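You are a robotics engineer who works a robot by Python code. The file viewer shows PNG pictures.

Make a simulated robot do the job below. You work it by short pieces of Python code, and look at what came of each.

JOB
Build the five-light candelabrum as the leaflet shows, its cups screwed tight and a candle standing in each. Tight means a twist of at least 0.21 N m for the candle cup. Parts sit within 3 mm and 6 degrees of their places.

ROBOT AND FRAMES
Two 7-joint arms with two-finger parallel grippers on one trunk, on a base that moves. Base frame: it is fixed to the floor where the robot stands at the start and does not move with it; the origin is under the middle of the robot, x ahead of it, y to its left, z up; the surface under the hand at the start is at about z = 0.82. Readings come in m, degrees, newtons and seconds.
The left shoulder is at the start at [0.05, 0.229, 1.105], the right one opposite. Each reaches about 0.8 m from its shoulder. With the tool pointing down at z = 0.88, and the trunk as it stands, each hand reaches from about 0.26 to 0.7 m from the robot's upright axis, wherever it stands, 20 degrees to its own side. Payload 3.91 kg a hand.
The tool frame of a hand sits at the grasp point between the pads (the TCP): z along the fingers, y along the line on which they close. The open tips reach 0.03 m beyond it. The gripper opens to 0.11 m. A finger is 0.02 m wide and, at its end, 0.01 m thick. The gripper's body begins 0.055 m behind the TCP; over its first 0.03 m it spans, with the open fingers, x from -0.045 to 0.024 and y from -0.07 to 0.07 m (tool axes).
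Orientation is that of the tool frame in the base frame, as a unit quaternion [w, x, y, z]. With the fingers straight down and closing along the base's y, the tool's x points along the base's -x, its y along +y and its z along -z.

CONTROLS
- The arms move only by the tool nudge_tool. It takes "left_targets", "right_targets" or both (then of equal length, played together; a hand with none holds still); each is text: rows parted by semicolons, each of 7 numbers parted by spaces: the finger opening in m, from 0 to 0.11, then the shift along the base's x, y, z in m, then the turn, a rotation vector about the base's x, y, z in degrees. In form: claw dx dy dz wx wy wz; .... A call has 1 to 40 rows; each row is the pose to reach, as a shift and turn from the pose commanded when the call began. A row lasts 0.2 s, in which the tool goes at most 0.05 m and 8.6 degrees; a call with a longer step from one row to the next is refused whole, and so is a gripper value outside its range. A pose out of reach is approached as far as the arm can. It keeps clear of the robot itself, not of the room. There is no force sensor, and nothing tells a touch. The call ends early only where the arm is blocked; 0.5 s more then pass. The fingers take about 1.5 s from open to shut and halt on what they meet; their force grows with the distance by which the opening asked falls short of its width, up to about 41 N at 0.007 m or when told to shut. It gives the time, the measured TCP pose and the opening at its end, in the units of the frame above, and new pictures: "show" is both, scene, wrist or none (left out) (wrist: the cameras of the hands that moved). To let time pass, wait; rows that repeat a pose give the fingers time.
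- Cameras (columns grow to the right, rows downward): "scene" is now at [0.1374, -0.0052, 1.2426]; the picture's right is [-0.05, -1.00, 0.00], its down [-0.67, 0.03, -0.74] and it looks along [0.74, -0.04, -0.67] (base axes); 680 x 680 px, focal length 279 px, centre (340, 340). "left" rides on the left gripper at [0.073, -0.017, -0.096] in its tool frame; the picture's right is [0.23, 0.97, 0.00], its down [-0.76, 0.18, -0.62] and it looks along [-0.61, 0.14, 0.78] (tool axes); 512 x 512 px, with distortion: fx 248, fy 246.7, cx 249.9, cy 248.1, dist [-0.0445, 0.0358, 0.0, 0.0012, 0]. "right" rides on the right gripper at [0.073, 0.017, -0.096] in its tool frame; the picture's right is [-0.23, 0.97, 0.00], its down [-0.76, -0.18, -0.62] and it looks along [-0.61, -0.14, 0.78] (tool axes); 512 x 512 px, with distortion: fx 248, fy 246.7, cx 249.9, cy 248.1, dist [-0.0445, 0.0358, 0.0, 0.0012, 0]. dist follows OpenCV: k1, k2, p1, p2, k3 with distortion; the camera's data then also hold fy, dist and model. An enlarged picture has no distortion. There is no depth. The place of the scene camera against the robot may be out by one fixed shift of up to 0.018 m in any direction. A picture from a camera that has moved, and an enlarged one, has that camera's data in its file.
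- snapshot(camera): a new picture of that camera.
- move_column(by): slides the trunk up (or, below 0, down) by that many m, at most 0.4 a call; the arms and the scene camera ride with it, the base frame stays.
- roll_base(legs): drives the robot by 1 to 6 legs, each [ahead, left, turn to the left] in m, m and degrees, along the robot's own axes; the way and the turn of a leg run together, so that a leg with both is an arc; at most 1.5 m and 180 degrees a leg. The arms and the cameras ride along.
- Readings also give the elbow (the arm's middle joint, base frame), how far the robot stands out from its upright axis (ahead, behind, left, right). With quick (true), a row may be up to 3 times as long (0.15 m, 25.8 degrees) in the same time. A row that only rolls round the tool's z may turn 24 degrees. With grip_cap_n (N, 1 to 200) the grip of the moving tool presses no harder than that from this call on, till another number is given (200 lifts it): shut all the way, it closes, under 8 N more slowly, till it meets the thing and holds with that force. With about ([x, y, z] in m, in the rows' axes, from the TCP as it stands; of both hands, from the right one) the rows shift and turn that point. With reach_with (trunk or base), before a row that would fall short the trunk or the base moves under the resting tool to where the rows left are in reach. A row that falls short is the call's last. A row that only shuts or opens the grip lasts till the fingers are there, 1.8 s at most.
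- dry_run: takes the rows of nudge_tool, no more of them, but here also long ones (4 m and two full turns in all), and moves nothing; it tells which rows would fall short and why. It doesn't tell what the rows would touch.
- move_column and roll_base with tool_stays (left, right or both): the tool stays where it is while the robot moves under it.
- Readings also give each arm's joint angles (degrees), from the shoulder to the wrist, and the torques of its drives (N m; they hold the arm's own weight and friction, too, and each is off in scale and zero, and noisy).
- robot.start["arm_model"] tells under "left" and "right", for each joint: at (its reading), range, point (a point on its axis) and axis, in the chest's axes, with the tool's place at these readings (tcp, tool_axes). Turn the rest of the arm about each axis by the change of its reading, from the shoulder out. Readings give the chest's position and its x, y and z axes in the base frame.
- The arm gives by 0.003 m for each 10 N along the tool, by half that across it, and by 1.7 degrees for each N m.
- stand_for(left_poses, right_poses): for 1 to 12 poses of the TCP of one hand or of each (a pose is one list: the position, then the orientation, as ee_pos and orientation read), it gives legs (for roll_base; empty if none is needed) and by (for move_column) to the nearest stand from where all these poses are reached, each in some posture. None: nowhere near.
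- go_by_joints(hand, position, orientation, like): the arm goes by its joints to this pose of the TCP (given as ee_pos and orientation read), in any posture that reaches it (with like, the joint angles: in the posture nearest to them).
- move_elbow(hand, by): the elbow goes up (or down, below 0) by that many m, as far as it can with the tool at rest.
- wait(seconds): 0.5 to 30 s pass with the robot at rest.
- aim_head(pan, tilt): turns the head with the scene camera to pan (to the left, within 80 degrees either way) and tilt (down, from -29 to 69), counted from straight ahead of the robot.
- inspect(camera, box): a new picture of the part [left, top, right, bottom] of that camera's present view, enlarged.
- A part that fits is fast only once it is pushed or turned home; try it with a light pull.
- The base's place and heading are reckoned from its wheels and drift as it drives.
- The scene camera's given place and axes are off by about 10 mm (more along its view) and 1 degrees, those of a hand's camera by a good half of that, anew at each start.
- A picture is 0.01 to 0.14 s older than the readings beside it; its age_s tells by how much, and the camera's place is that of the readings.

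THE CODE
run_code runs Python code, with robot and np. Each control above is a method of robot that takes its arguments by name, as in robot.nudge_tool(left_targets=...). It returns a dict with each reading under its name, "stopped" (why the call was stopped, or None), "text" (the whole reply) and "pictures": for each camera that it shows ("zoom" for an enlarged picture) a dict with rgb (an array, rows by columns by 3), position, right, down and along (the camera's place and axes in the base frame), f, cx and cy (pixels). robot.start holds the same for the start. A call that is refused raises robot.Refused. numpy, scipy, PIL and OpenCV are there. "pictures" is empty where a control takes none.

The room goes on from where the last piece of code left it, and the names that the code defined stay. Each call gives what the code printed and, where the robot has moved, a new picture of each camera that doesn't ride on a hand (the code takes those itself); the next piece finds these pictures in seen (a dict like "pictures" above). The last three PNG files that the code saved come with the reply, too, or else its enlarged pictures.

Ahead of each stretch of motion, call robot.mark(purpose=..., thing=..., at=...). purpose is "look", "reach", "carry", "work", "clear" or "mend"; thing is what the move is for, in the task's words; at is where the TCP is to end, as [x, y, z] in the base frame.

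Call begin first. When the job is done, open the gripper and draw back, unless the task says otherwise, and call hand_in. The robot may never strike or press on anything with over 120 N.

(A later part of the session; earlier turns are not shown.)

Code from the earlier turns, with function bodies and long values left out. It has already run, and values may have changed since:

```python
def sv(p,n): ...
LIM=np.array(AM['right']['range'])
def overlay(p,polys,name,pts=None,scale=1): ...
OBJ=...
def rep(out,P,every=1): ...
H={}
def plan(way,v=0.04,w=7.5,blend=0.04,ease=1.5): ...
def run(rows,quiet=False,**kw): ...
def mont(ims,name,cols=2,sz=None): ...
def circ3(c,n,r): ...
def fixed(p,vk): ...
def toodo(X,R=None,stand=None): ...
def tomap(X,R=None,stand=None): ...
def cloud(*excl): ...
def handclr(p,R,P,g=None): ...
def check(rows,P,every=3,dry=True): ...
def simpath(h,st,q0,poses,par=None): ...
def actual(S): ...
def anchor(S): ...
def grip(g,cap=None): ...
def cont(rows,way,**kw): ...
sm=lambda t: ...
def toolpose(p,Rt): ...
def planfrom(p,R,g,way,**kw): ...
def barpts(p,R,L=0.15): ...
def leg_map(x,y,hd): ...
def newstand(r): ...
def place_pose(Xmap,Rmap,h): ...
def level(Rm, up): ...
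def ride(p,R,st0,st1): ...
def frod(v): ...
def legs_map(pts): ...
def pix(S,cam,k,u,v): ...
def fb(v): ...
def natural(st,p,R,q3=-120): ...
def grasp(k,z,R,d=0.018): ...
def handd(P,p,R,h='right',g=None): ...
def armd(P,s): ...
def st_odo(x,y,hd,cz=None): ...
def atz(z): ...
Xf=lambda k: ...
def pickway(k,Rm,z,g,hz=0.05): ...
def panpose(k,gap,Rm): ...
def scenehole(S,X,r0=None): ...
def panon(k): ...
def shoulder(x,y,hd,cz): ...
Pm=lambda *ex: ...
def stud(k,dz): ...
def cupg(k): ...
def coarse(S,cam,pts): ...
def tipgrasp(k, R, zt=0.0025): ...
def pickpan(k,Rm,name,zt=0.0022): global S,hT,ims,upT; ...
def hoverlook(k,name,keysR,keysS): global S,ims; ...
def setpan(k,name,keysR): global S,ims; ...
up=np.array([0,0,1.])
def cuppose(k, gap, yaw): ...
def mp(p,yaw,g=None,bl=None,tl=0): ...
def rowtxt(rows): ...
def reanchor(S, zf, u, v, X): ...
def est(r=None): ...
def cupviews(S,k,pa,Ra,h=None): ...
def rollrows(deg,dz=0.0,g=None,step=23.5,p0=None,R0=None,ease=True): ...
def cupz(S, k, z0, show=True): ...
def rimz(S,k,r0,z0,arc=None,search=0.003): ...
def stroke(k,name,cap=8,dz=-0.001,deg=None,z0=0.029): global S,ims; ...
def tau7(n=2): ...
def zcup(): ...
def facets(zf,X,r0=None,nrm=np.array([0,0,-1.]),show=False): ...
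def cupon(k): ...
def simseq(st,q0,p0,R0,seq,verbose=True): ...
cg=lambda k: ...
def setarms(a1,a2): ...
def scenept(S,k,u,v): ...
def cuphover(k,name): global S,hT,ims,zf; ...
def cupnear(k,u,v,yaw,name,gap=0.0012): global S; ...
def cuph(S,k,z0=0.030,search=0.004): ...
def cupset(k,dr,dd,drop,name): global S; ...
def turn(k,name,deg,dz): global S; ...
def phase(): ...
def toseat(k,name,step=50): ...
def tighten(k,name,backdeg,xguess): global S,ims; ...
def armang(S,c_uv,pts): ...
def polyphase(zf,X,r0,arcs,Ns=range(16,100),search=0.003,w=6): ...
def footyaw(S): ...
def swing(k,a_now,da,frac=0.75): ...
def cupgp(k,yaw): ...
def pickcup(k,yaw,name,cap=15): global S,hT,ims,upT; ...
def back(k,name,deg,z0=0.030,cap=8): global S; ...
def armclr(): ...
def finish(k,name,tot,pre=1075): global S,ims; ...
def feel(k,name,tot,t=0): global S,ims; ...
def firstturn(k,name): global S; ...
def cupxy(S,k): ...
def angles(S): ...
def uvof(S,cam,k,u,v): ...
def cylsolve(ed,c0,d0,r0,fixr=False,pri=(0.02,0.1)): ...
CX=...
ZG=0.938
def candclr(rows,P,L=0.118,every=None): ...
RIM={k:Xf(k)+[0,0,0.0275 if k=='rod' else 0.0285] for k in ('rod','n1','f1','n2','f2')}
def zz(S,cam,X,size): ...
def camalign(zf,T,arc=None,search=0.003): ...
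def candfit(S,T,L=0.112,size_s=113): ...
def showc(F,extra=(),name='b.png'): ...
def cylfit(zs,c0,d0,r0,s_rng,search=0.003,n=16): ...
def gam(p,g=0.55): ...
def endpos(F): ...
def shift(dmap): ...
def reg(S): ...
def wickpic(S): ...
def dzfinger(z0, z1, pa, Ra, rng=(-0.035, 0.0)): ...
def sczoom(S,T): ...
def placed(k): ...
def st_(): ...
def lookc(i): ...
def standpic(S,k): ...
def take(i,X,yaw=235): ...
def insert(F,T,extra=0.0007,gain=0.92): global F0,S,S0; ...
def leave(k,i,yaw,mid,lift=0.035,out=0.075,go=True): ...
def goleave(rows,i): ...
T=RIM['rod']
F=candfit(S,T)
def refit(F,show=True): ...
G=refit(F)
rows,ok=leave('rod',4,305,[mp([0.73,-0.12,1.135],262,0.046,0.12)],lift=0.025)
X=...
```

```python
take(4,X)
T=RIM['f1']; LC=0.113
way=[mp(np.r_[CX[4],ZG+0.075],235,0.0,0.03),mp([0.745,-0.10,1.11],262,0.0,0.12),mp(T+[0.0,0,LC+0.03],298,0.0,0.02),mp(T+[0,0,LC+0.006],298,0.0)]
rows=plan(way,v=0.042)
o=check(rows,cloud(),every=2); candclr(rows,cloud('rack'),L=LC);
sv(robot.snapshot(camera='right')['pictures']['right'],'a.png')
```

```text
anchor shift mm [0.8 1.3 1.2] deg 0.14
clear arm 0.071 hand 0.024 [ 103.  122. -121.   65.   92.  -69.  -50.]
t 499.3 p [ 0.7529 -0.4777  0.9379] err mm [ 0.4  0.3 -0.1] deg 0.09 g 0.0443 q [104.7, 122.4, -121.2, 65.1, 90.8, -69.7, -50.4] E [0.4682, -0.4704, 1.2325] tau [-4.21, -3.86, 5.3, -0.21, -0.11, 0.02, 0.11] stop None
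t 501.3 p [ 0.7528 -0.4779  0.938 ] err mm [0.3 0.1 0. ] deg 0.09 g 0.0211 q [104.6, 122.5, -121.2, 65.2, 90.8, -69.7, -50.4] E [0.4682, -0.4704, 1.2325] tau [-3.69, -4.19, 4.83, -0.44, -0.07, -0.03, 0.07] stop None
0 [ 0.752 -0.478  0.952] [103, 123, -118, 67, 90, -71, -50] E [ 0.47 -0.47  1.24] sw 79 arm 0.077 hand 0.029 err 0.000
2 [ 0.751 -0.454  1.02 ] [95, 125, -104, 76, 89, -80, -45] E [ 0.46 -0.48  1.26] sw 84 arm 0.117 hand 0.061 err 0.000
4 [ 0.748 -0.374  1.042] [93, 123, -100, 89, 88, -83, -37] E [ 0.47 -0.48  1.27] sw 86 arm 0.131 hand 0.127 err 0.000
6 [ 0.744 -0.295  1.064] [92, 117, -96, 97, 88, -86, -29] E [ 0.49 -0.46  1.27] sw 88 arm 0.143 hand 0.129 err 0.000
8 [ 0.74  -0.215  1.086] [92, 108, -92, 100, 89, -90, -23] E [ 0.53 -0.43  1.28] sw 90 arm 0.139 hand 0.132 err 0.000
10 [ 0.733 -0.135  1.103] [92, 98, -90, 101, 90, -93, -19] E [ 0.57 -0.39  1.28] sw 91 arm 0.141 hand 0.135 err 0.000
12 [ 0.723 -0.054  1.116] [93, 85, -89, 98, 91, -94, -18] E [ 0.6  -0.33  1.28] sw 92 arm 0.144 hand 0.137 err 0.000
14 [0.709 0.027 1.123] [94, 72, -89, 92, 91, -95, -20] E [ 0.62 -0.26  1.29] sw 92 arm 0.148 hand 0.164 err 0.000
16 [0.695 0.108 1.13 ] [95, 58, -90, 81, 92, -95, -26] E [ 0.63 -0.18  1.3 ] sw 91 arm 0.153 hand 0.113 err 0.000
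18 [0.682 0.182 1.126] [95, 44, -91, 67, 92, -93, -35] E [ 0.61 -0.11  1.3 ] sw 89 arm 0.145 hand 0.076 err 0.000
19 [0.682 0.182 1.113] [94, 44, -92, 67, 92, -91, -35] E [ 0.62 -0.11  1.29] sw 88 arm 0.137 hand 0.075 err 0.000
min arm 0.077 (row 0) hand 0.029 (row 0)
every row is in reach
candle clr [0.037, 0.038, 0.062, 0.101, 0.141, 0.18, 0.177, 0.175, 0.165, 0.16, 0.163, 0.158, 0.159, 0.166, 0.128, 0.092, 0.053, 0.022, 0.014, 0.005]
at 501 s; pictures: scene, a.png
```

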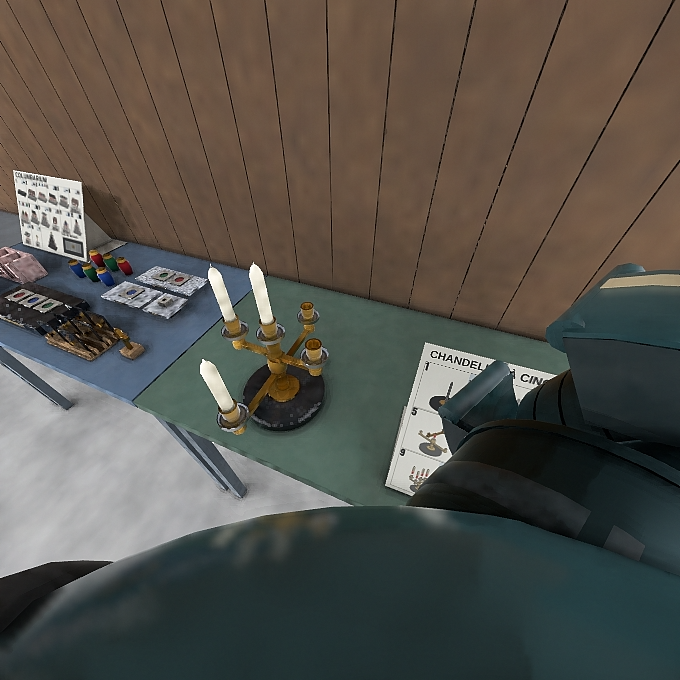

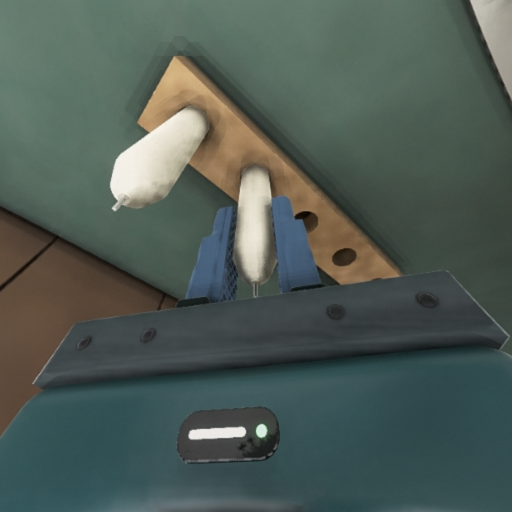

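```python
robot.mark(purpose='carry',thing='fourth candle to its cup',at=[float(x) for x in toodo(T+[0,0,0.091])])
run(rows)
S=st_(); ims=[]; F=candfit(S,T); G=refit(F)
```

```text
t 505.8 p [0.6823 0.1814 1.1125] err mm [-0.2 -0.2 -0.2] deg 0.28 g 0.0211 q [93.1, 44.5, -90.4, 68.0, 91.5, -92.1, -34.5] E [0.6144, -0.1123, 1.2906] tau [15.16, 0.0, 5.64, -0.05, -0.08, 0.11, 0.11] stop None
 rim shift [ 0.6 -1.3  0. ] inl 0.84
 rim shift [0.4 0.2 0. ] inl 0.88
axis at [0.6783 0.2068 1.0012] dir [ 0.0012 -0.0026  1.    ] tilt deg 0.16 r 0.0110 inl 0.92
{-1: np.float64(3.0596945743616373), 1: np.float64(32.59964326286534)}
end mm [-0.41 -0.48  6.47] dir [ 0.0023 -0.0022  1.    ] inl 0.98 tool [ 0.0001 -0.0001  0.112 ]
at 506 s; pictures: scene, b.png
```

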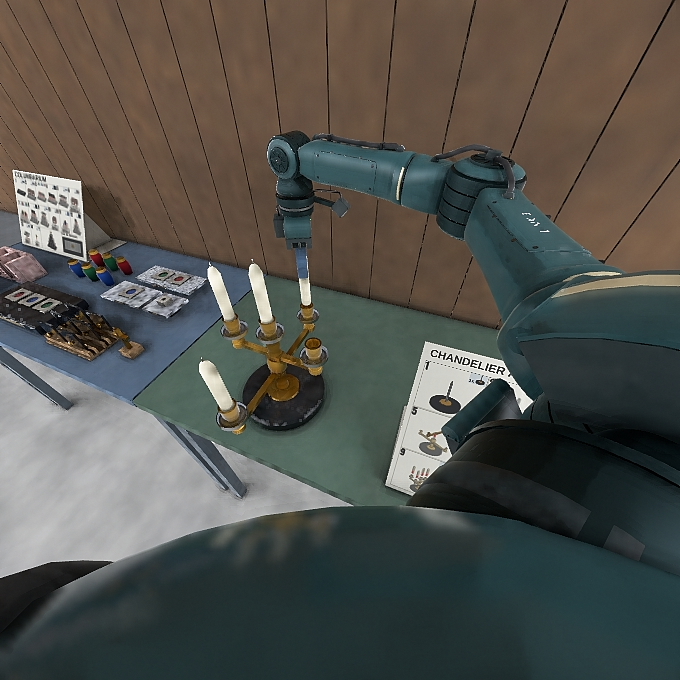

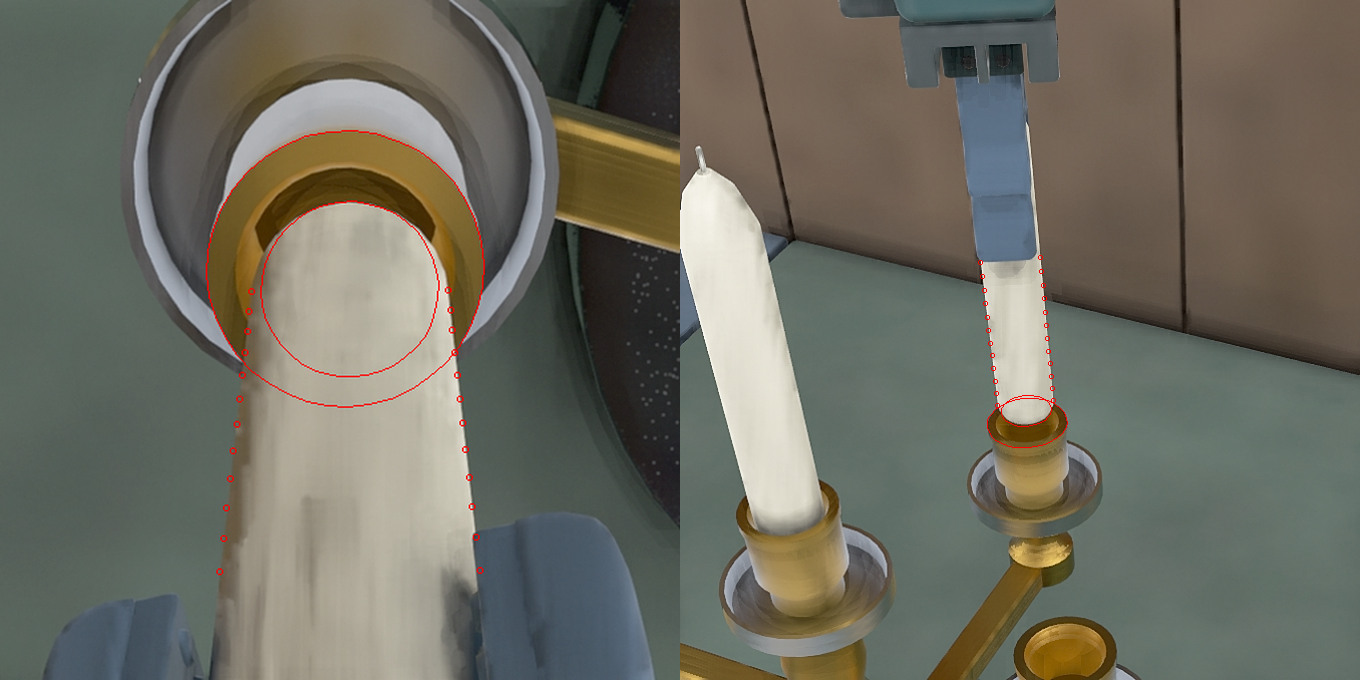

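```python
insert(G,T,extra=0.001)
```

```text
t 507.6 p [0.6829 0.1821 1.0835] err mm [0.  0.  0.3] deg 0.17 g 0.0211 q [90.0, 44.1, -90.7, 67.4, 90.3, -89.5, -34.6] E [0.6145, -0.1079, 1.2776] tau [14.49, 0.11, 5.44, -0.22, -0.23, 0.14, 0.1] stop None
 rim shift [0.2 0.5 0. ] inl 0.93
asked 0.0295, travel by sight 0.0279, by encoder [  0.6   0.7 -29. ]; end depth 0.0214
at 508 s; pictures: scene, b.png
```

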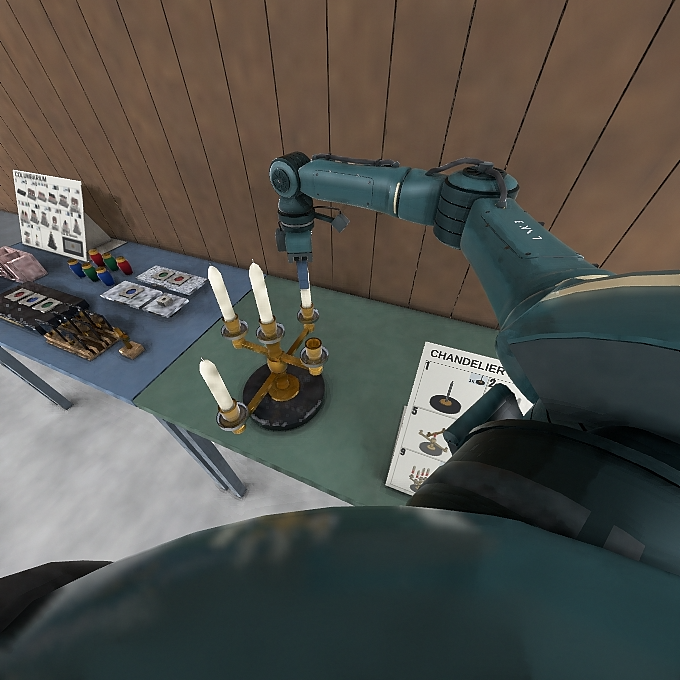

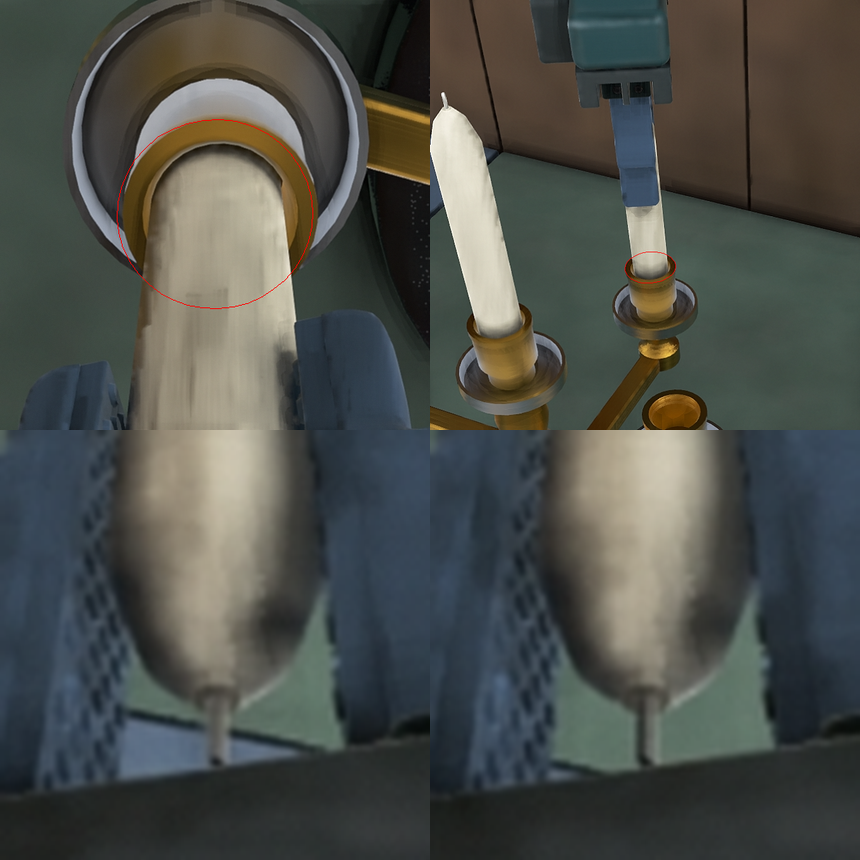

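```python
rows,ok=leave('f1',5,298,[mp([0.755,-0.15,1.10],260,0.046,0.12)],lift=0.025)
r2=cont(rows,[mp(np.r_[CX[5],ZG],235,0.044)],v=0.025)
o=simpath('right',H['st'],H['q'],[(p_,R_) for p_,R_,g_ in r2]); rep(o[-7:],cloud()); print(ok)
```

```text
arm [0.12, 0.14, 0.15, 0.15, 0.15, 0.14, 0.14, 0.14, 0.14, 0.13, 0.13, 0.14, 0.14, 0.14, 0.14, 0.14, 0.13, 0.12, 0.11]
hand [0.014, 0.028, 0.057, 0.09, 0.128, 0.139, 0.132, 0.135, 0.138, 0.139, 0.138, 0.137, 0.136, 0.135, 0.105, 0.068, 0.044, 0.025, 0.014]
q6 min -93.0 end q [  97.  124. -105.   59.   91.  -80.  -60.]
every row is in reach
0 [ 0.75  -0.534  1.027] [95, 125, -102, 61, 91, -82, -59] E [ 0.46 -0.48  1.26] sw 84 arm 0.119 hand 0.023 err 0.000
1 [ 0.75  -0.537  1.013] [97, 124, -105, 59, 91, -80, -60] E [ 0.46 -0.48  1.25] sw 83 arm 0.111 hand 0.009 err 0.000
2 [ 0.75  -0.537  1.006] [98, 124, -106, 59, 91, -79, -60] E [ 0.46 -0.48  1.25] sw 83 arm 0.107 hand 0.002 err 0.000
3 [ 0.75  -0.537  0.987] [100, 124, -110, 57, 92, -77, -61] E [ 0.46 -0.48  1.24] sw 82 arm 0.094 hand 0.000 err 0.000
4 [ 0.75  -0.537  0.964] [104, 123, -115, 55, 92, -75, -61] E [ 0.47 -0.47  1.23] sw 81 arm 0.080 hand 0.000 err 0.000
5 [ 0.75  -0.537  0.945] [107, 122, -120, 53, 92, -73, -62] E [ 0.47 -0.47  1.22] sw 80 arm 0.068 hand 0.000 err 0.000
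6 [ 0.75  -0.537  0.938] [109, 122, -121, 52, 91, -72, -63] E [ 0.47 -0.47  1.22] sw 80 arm 0.063 hand 0.000 err 0.000
True
at 508 s; pictures: scene
```

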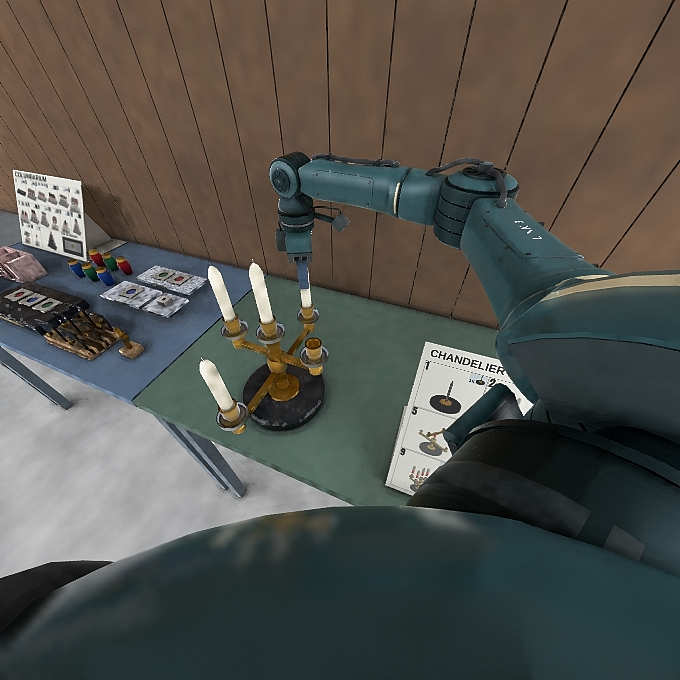

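```python
goleave(rows,5); S,X=lookc(5); standpic(S,'f1').save('a.png')
```

```text
t 508.4 p [0.6828 0.1821 1.0833] err mm [-0.1  0.   0.1] deg 0.17 g 0.0505 q [90.0, 44.1, -90.7, 67.4, 90.2, -89.4, -34.6] E [0.6145, -0.1079, 1.2776] tau [15.05, -0.45, 5.39, -0.32, -0.04, -0.03, 0.09] stop None
t 512.7 p [ 0.752  -0.541   1.0134] err mm [ 1.9 -3.6  0.4] deg 0.17 g 0.045 q [97.6, 124.2, -104.6, 57.9, 90.7, -80.8, -60.7] E [0.46, -0.4792, 1.249] tau [-5.65, -2.48, 5.05, -0.67, -0.14, 0.05, 0.03] stop None
wick [ 0.7763 -0.5084  0.9728] shift mm [0.3 0.  0. ] armclr 0.110
at 513 s; pictures: scene, b.png, a.png
```

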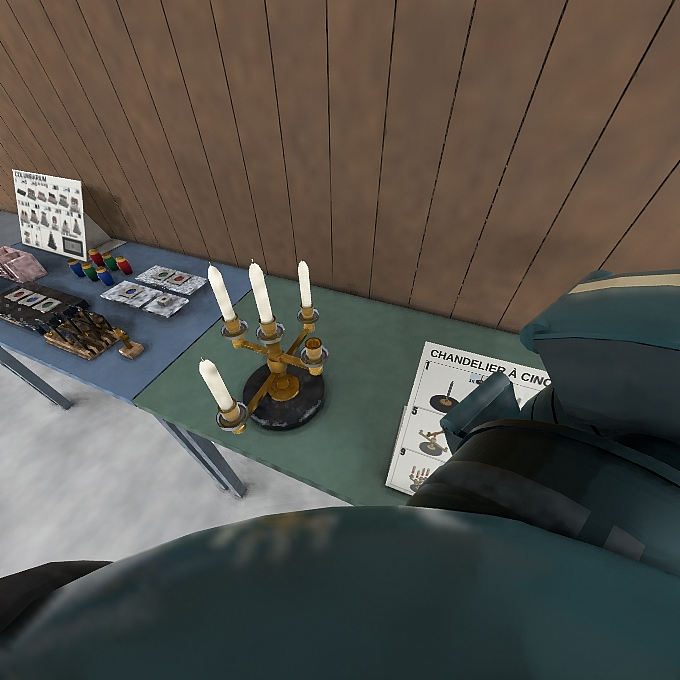

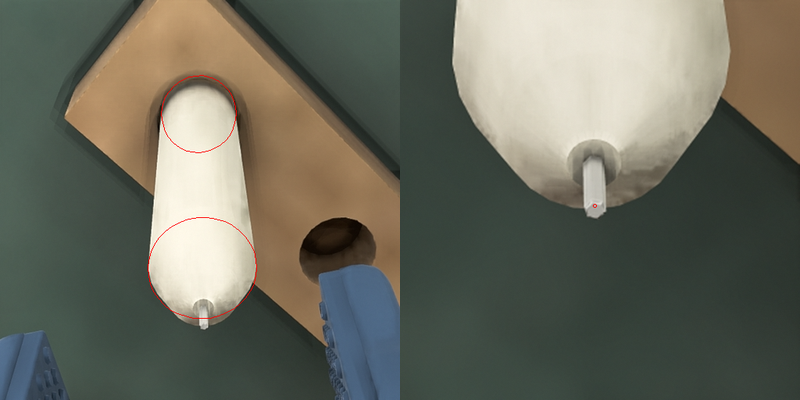

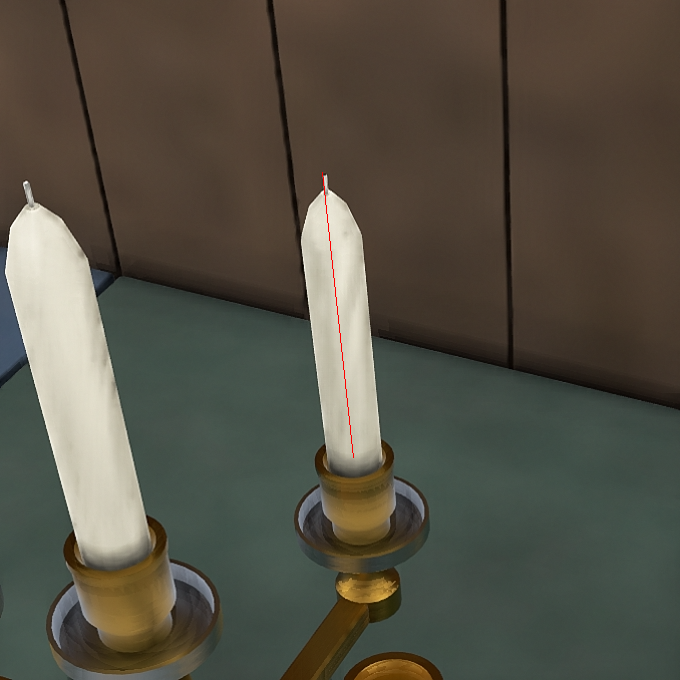

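```python
anchor(S); CX[5]=X[:2].copy(); OBJ.pop('cand5',None)
rows=plan([mp(np.r_[CX[5],ZG+0.05],235,0.044,0.01),mp(np.r_[CX[5],ZG],235,0.044)],v=0.025)
o=simpath('right',H['st'],H['q'],[(p_,R_) for p_,R_,g_ in rows]); a=min(armd(cloud(),s) for s in o); print(a); assert a>0.05
run(rows)
S=st_(); pa,Ra=actual(S); d=Ra.T@(np.r_[CX[5],ZG]-pa); print('candle in tool frame mm',(d*1000).round(1),'armclr',armclr())
if abs(d[1])<0.0022:
    grip(0.0,12)
    T=RIM['f2']; LC=0.113
    way=[mp(np.r_[CX[5],ZG+0.075],235,0.0,0.03),mp([0.73,-0.12,1.13],260,0.0,0.1),mp([0.575,0.055,1.18],285,0.0,0.04),mp(T+[0.0,0,LC+0.022],290,0.0,0.012),mp(T+[0,0,LC+0.006],290,0.0)]
    rows=plan(way,v=0.042)
    o=check(cont(rows,[mp(T+[0,0,LC-0.023],290,0.05)]),cloud(),every=2); candclr(rows,cloud('rack'),L=LC);
sv(robot.snapshot(camera='right')['pictures']['right'],'a.png')
```

```text
anchor shift mm [ 1.1 -2.2  0.2] deg 0.11
0.06188687626027101
t 514.0 p [ 0.7496 -0.5358  0.9381] err mm [-0.8  1.6  0.1] deg 0.17 g 0.045 q [108.5, 122.4, -120.8, 52.4, 91.2, -72.2, -62.4] E [0.4709, -0.4663, 1.2195] tau [-5.24, -5.72, 4.69, -0.06, -0.03, 0.04, 0.09] stop None
candle in tool frame mm [ 1.  -1.7  0.2] armclr 0.06346539097320819
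t 516.0 p [ 0.7491 -0.5359  0.9383] err mm [-1.3  1.5  0.3] deg 0.17 g 0.0213 q [108.4, 122.6, -120.7, 52.6, 91.1, -72.2, -62.4] E [0.4723, -0.4653, 1.2195] tau [-4.29, -5.18, 4.37, -0.38, -0.04, -0.02, 0.02] stop None
0 [ 0.75  -0.537  0.951] [107, 123, -118, 54, 91, -74, -62] E [ 0.47 -0.47  1.22] sw 81 arm 0.071 hand 0.075 err 0.000
2 [ 0.749 -0.514  1.02 ] [97, 126, -103, 66, 89, -82, -56] E [ 0.45 -0.48  1.25] sw 85 arm 0.113 hand 0.128 err 0.000
4 [ 0.743 -0.436  1.043] [93, 127, -98, 82, 89, -84, -46] E [ 0.45 -0.49  1.26] sw 87 arm 0.128 hand 0.123 err 0.000
6 [ 0.736 -0.358  1.067] [92, 124, -94, 94, 89, -87, -36] E [ 0.46 -0.48  1.27] sw 88 arm 0.142 hand 0.124 err 0.000
8 [ 0.73 -0.28  1.09] [90, 118, -90, 101, 90, -91, -28] E [ 0.49 -0.46  1.28] sw 90 arm 0.149 hand 0.127 err 0.000
10 [ 0.722 -0.202  1.113] [89, 109, -85, 105, 91, -94, -20] E [ 0.53 -0.43  1.28] sw 92 arm 0.144 hand 0.132 err 0.000
12 [ 0.695 -0.128  1.135] [90, 99, -81, 109, 93, -98, -14] E [ 0.56 -0.39  1.28] sw 95 arm 0.143 hand 0.124 err 0.000
14 [ 0.651 -0.062  1.153] [91, 89, -78, 114, 95, -101, -7] E [ 0.59 -0.35  1.28] sw 97 arm 0.144 hand 0.094 err 0.000
16 [ 0.6   -0.     1.171] [93, 77, -77, 116, 98, -104, -1] E [ 0.62 -0.29  1.29] sw 98 arm 0.147 hand 0.109 err 0.000
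18 [0.55  0.064 1.179] [95, 64, -79, 114, 99, -104, 4] E [ 0.63 -0.22  1.3 ] sw 97 arm 0.153 hand 0.085 err 0.000
20 [0.528 0.094 1.161] [95, 57, -82, 113, 97, -100, 6] E [ 0.63 -0.18  1.3 ] sw 94 arm 0.139 hand 0.046 err 0.000
22 [0.528 0.094 1.132] [93, 58, -86, 114, 95, -96, 6] E [ 0.63 -0.19  1.29] sw 92 arm 0.115 hand 0.036 err 0.000
min arm 0.071 (row 0) hand 0.036 (row 22)
every row is in reach
candle clr [0.188, 0.192, 0.185, 0.172, 0.167, 0.17, 0.171, 0.168, 0.164, 0.16, 0.149, 0.139, 0.126, 0.105, 0.088, 0.084, 0.09, 0.055, 0.021, 0.013, 0.004]
at 516 s; pictures: scene, a.png
```

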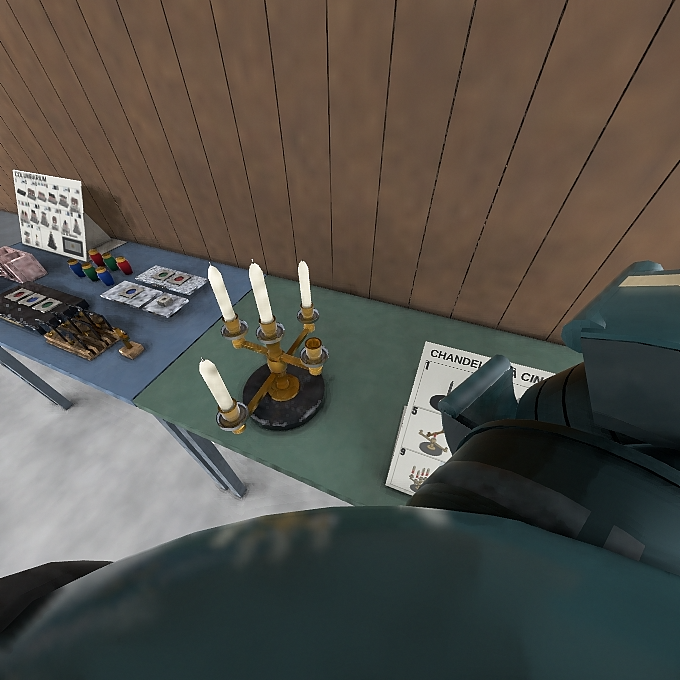

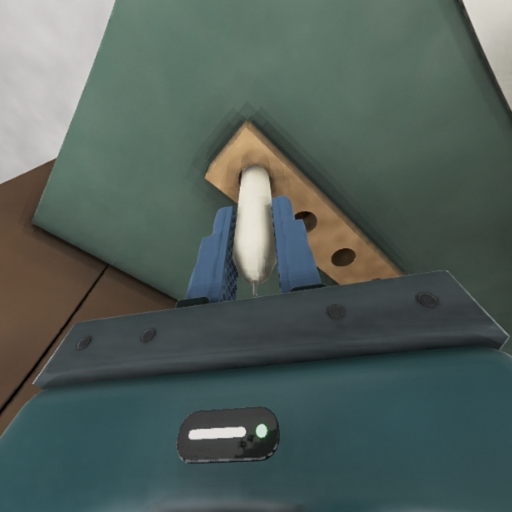

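```python
S=st_(); z=zz(S,'right',np.r_[CX[5],0.85],60); 
pa,Ra=actual(S)
overlay(gam(z,0.7),[circ3(np.r_[CX[5],0.845],up,0.012)],'b.png'); print(Ra.T@(np.r_[CX[5],0.845]-pa))
```

```text
[ 0.0006 -0.0025  0.0929]
at 516 s; pictures: b.png
```

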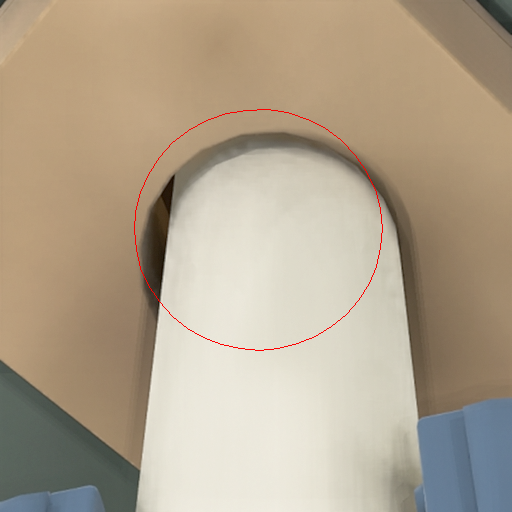

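```python
off=-0.0011*Ra[:2,1]
way[0]=mp(np.r_[CX[5]+off,ZG+0.075],235,0.0,0.03)
rows=[(shift(np.r_[off,0.003]),H['R'],0.0)]; rows=cont(rows,way,v=0.042)
assert 'every row' in robot.dry_run(right_targets=rowtxt(rows))['text']
robot.mark(purpose='carry',thing='fifth candle to its cup',at=[float(x) for x in toodo(T+[0,0,0.091])])
run(rows)
S=st_(); ims=[]; F=candfit(S,T); G=refit(F)
```

```text
t 520.9 p [0.5261 0.0952 1.1594] err mm [-1.5  1.4 -1.7] deg 0.12 g 0.0213 q [95.1, 57.3, -82.3, 113.0, 97.2, -100.0, 6.5] E [0.6267, -0.1798, 1.2959] tau [10.36, -0.4, 5.82, -0.7, -0.05, 0.09, 0.08] stop None
 rim shift [ 0.3 -0.5  0. ] inl 0.76
 rim shift [0.2 0.2 0. ] inl 1.00
axis at [0.5267 0.1138 1.048 ] dir [-0.001  -0.0024  1.    ] tilt deg 0.15 r 0.0110 inl 0.86
{-1: np.float64(8.63164890038798), 1: np.float64(37.77567093951717)}
end mm [-0.79  0.75  4.89] dir [-0.0013 -0.0024  1.    ] inl 0.89 tool [ 0.0002 -0.0001  0.112 ]
at 521 s; pictures: scene, b.png
```

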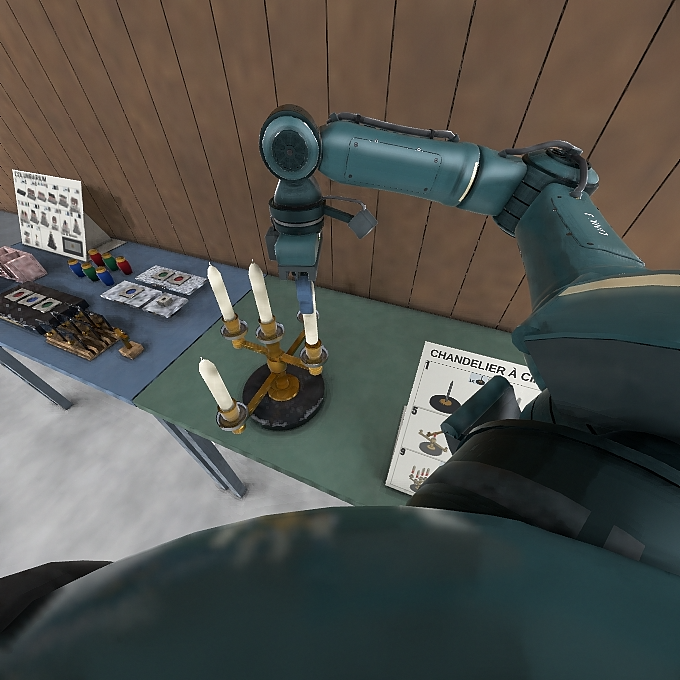

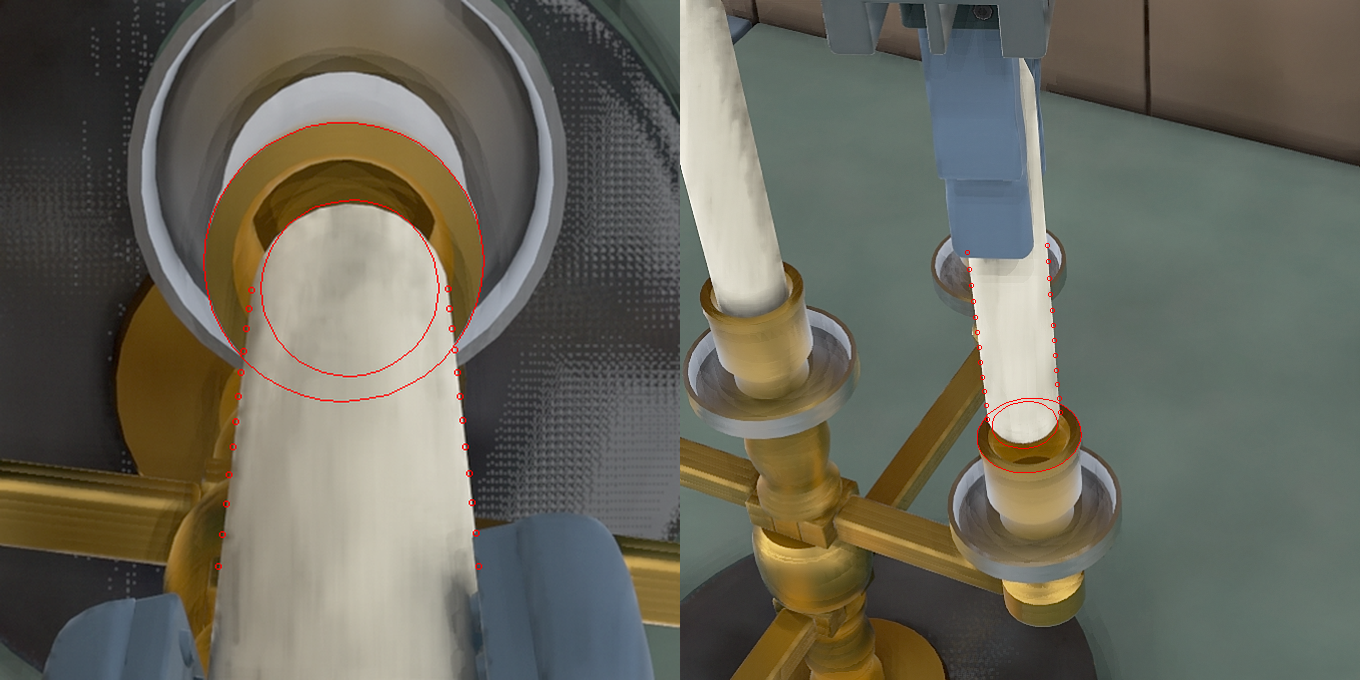

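```python
insert(G,T,extra=0.0022)
```

```text
t 522.8 p [0.526  0.0949 1.1314] err mm [-2.3  1.8 -0.6] deg 0.12 g 0.0213 q [93.4, 58.1, -85.6, 114.0, 94.6, -96.1, 6.3] E [0.6309, -0.1873, 1.2908] tau [10.48, -0.2, 5.59, -0.33, 0.01, 0.11, 0.04] stop None
 rim shift [0.1 0.5 0. ] inl 0.90
asked 0.0291, travel by sight 0.0273, by encoder [ -0.1  -0.3 -28. ]; end depth 0.0224
at 523 s; pictures: scene, b.png
```

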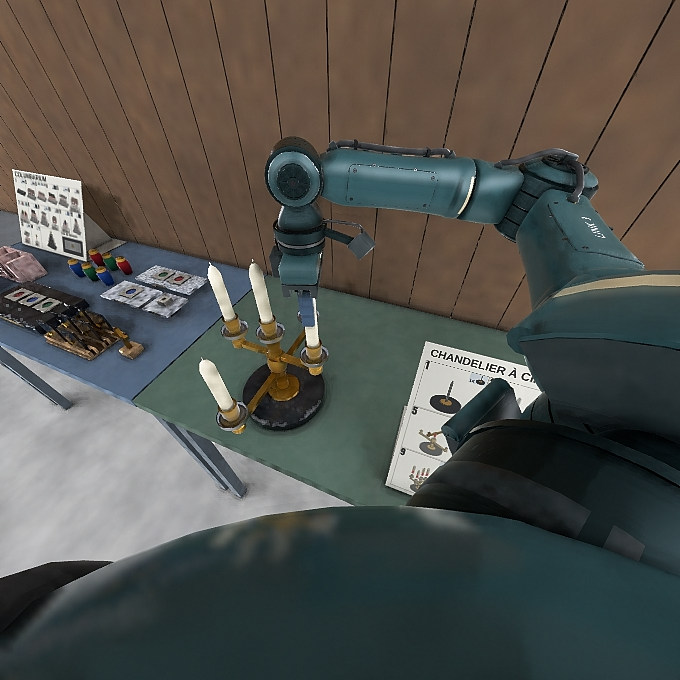

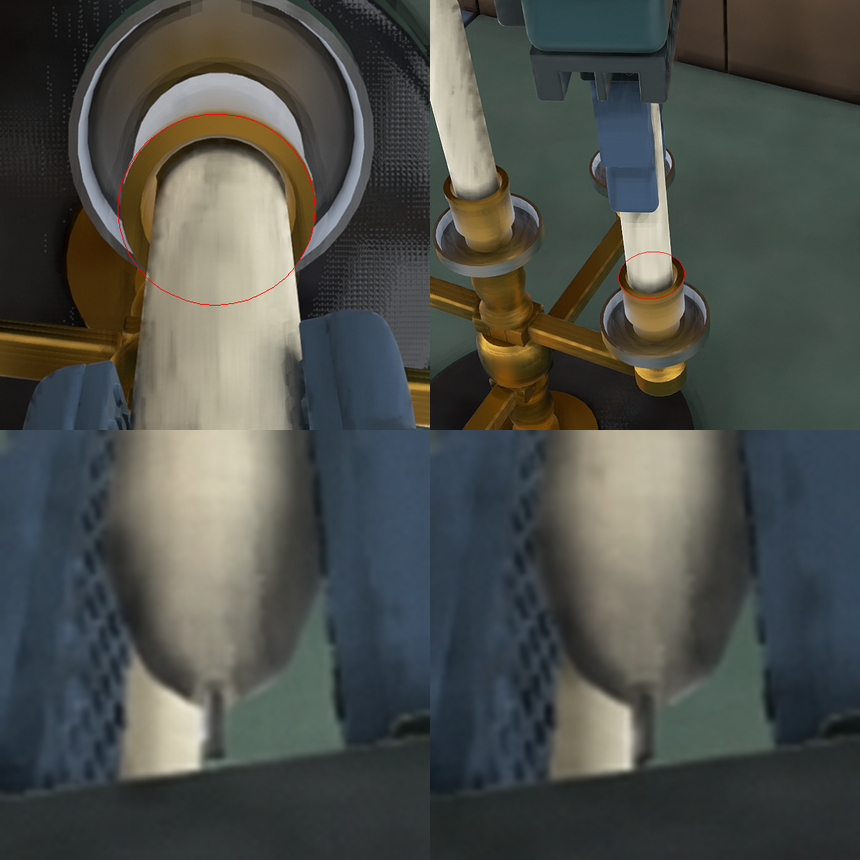

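```python
placed('f2'); pm,Rm=tomap(H['p'],H['R']); xd=Rm[:,0]
way=[mp(pm+[0,0,0.02]+0.012*xd,290,0.05,0.01),mp(pm+[0,0,0.035]+0.07*xd,288,0.05,0.03),mp([0.73,-0.21,1.16],258,0.06)]
rows=planfrom(H['p'],H['R'],0.05,way,v=0.042)
o=simpath('right',H['st'],H['q'],[(p_,R_) for p_,R_,g_ in rows]); P=cloud()
A=[armd(P,s) for s in o]; B=[handclr(s['p'],s['R'],P,g_[2]) for s,g_ in zip(o,rows)]
print(np.round(A,2),np.round(B,3)); t=robot.dry_run(right_targets=rowtxt(rows))['text']; print(t)
assert min(A)>0.08 and min(B[2:])>0.035 and min(B)>0.01 and 'every row' in t
robot.mark(purpose='clear',thing='finished candelabrum',at=[float(x) for x in rows[-1][0]])
grip(0.05,200); run(rows)
S=st_(); full=fixed(S['right'],(S['name'],'right'))
overlay(full,[circ3(np.r_[CX[i],0.845],up,0.0125) for i in (1,2)],'a.png')
zs=zz(S,'scene',RIM['rod']+[0,0,-0.04],240); sv(zs,'b.png')
```

```text
[0.12 0.14 0.15 0.15 0.14 0.14 0.13 0.13 0.13 0.13 0.13] [0.014 0.028 0.062 0.084 0.06  0.056 0.068 0.084 0.102 0.12  0.127]
every row is in reach
t 523.6 p [0.526  0.0948 1.1314] err mm [-2.3  1.7 -0.6] deg 0.12 g 0.0504 q [93.4, 58.1, -85.6, 114.0, 94.6, -96.0, 6.3] E [0.6309, -0.1873, 1.2908] tau [10.53, -0.64, 5.74, -0.69, 0.01, -0.01, 0.07] stop None
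t 526.4 p [ 0.7142 -0.2352  1.1593] err mm [-2.3  2.2 -0.7] deg 0.16 g 0.0593 q [92.6, 112.7, -78.4, 104.8, 92.7, -103.7, -25.8] E [0.5108, -0.4445, 1.2755] tau [0.71, -0.78, 5.87, -0.02, -0.13, -0.06, 0.1] stop None
at 526 s; pictures: scene, a.png, b.png
```

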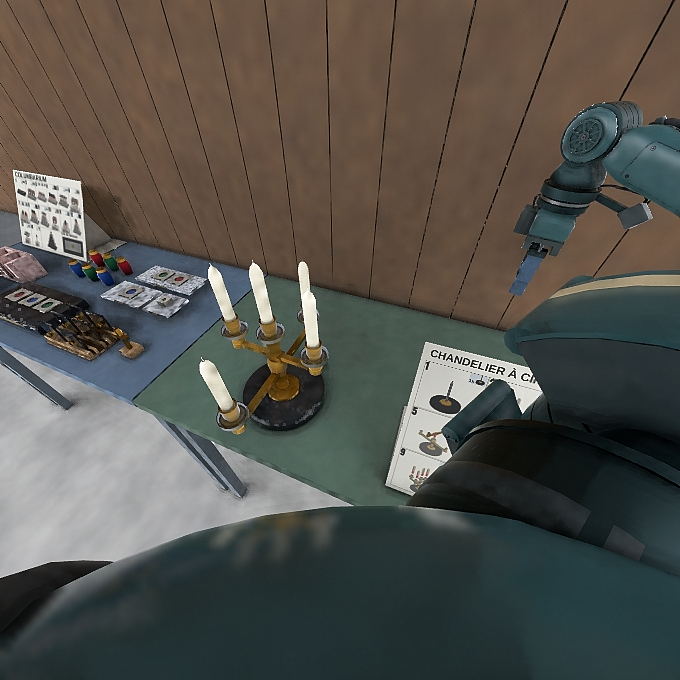

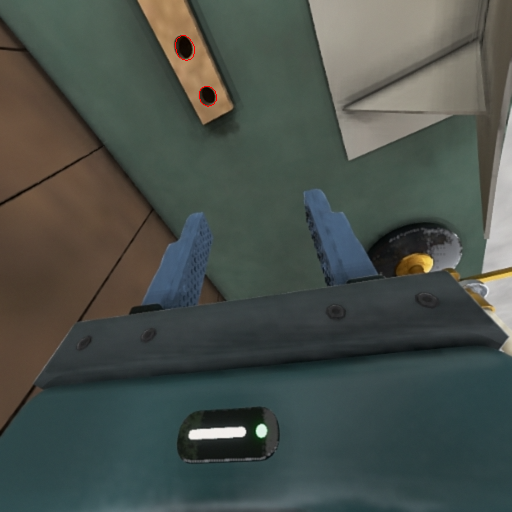

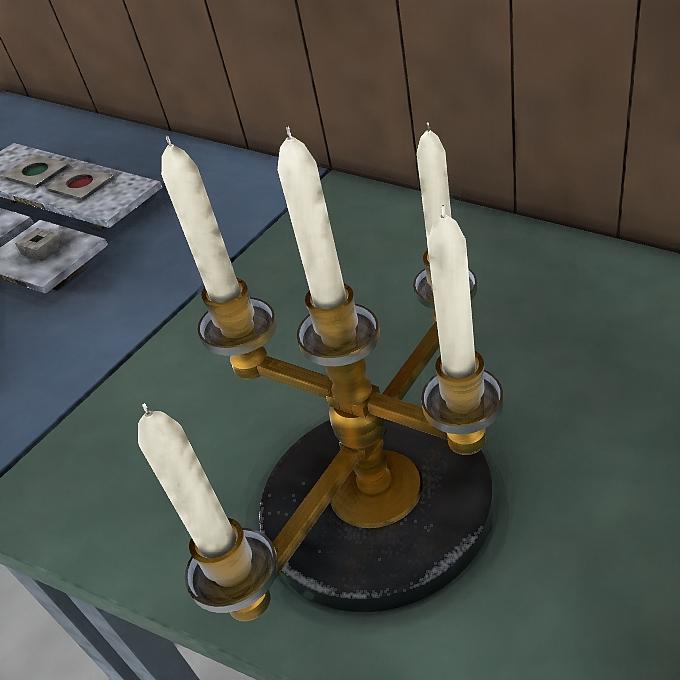

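```python
ims=[]; o=[]
for k in ('n2','n1','rod','f1','f2'):
    Tk=RIM[k]; z=zz(S,'scene',Tk+[0,0,0.055],113)
    if k!='f1':
        a=np.degrees(np.arctan2(*(z['position']-Tk)[[1,0]])); z,d=camalign(z,Tk,arc=(a-110,a+110))
    o.append(overlay(z,[circ3(Tk,up,0.016),circ3(Tk-[0,0,0.0],up,0.011),Tk+[0,0,0.125]],None))
mont(o,'b.png',3,500)
```

```text
rim shift [-0.1  1.1  0. ] inl 0.68
 rim shift [-0.3  0.5  0. ] inl 0.86
 rim shift [-0.3  0.5  0. ] inl 0.67
 rim shift [0.  0.4 0. ] inl 0.88
at 526 s; pictures: b.png
```

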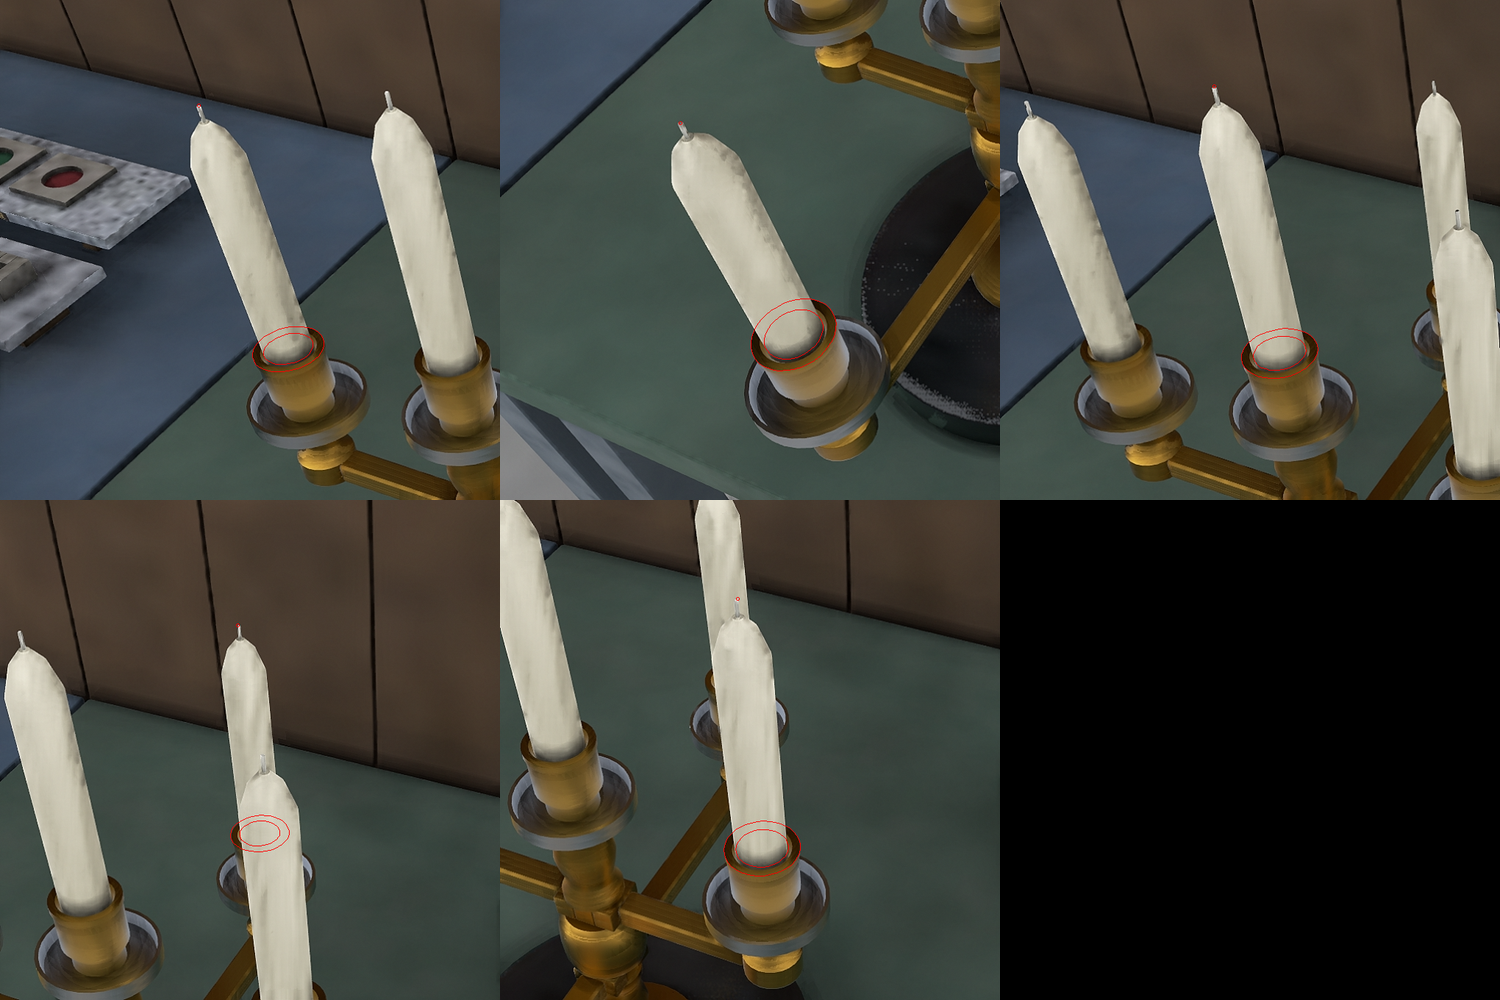

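Request:
hand_in()

```text
Handed in.
```

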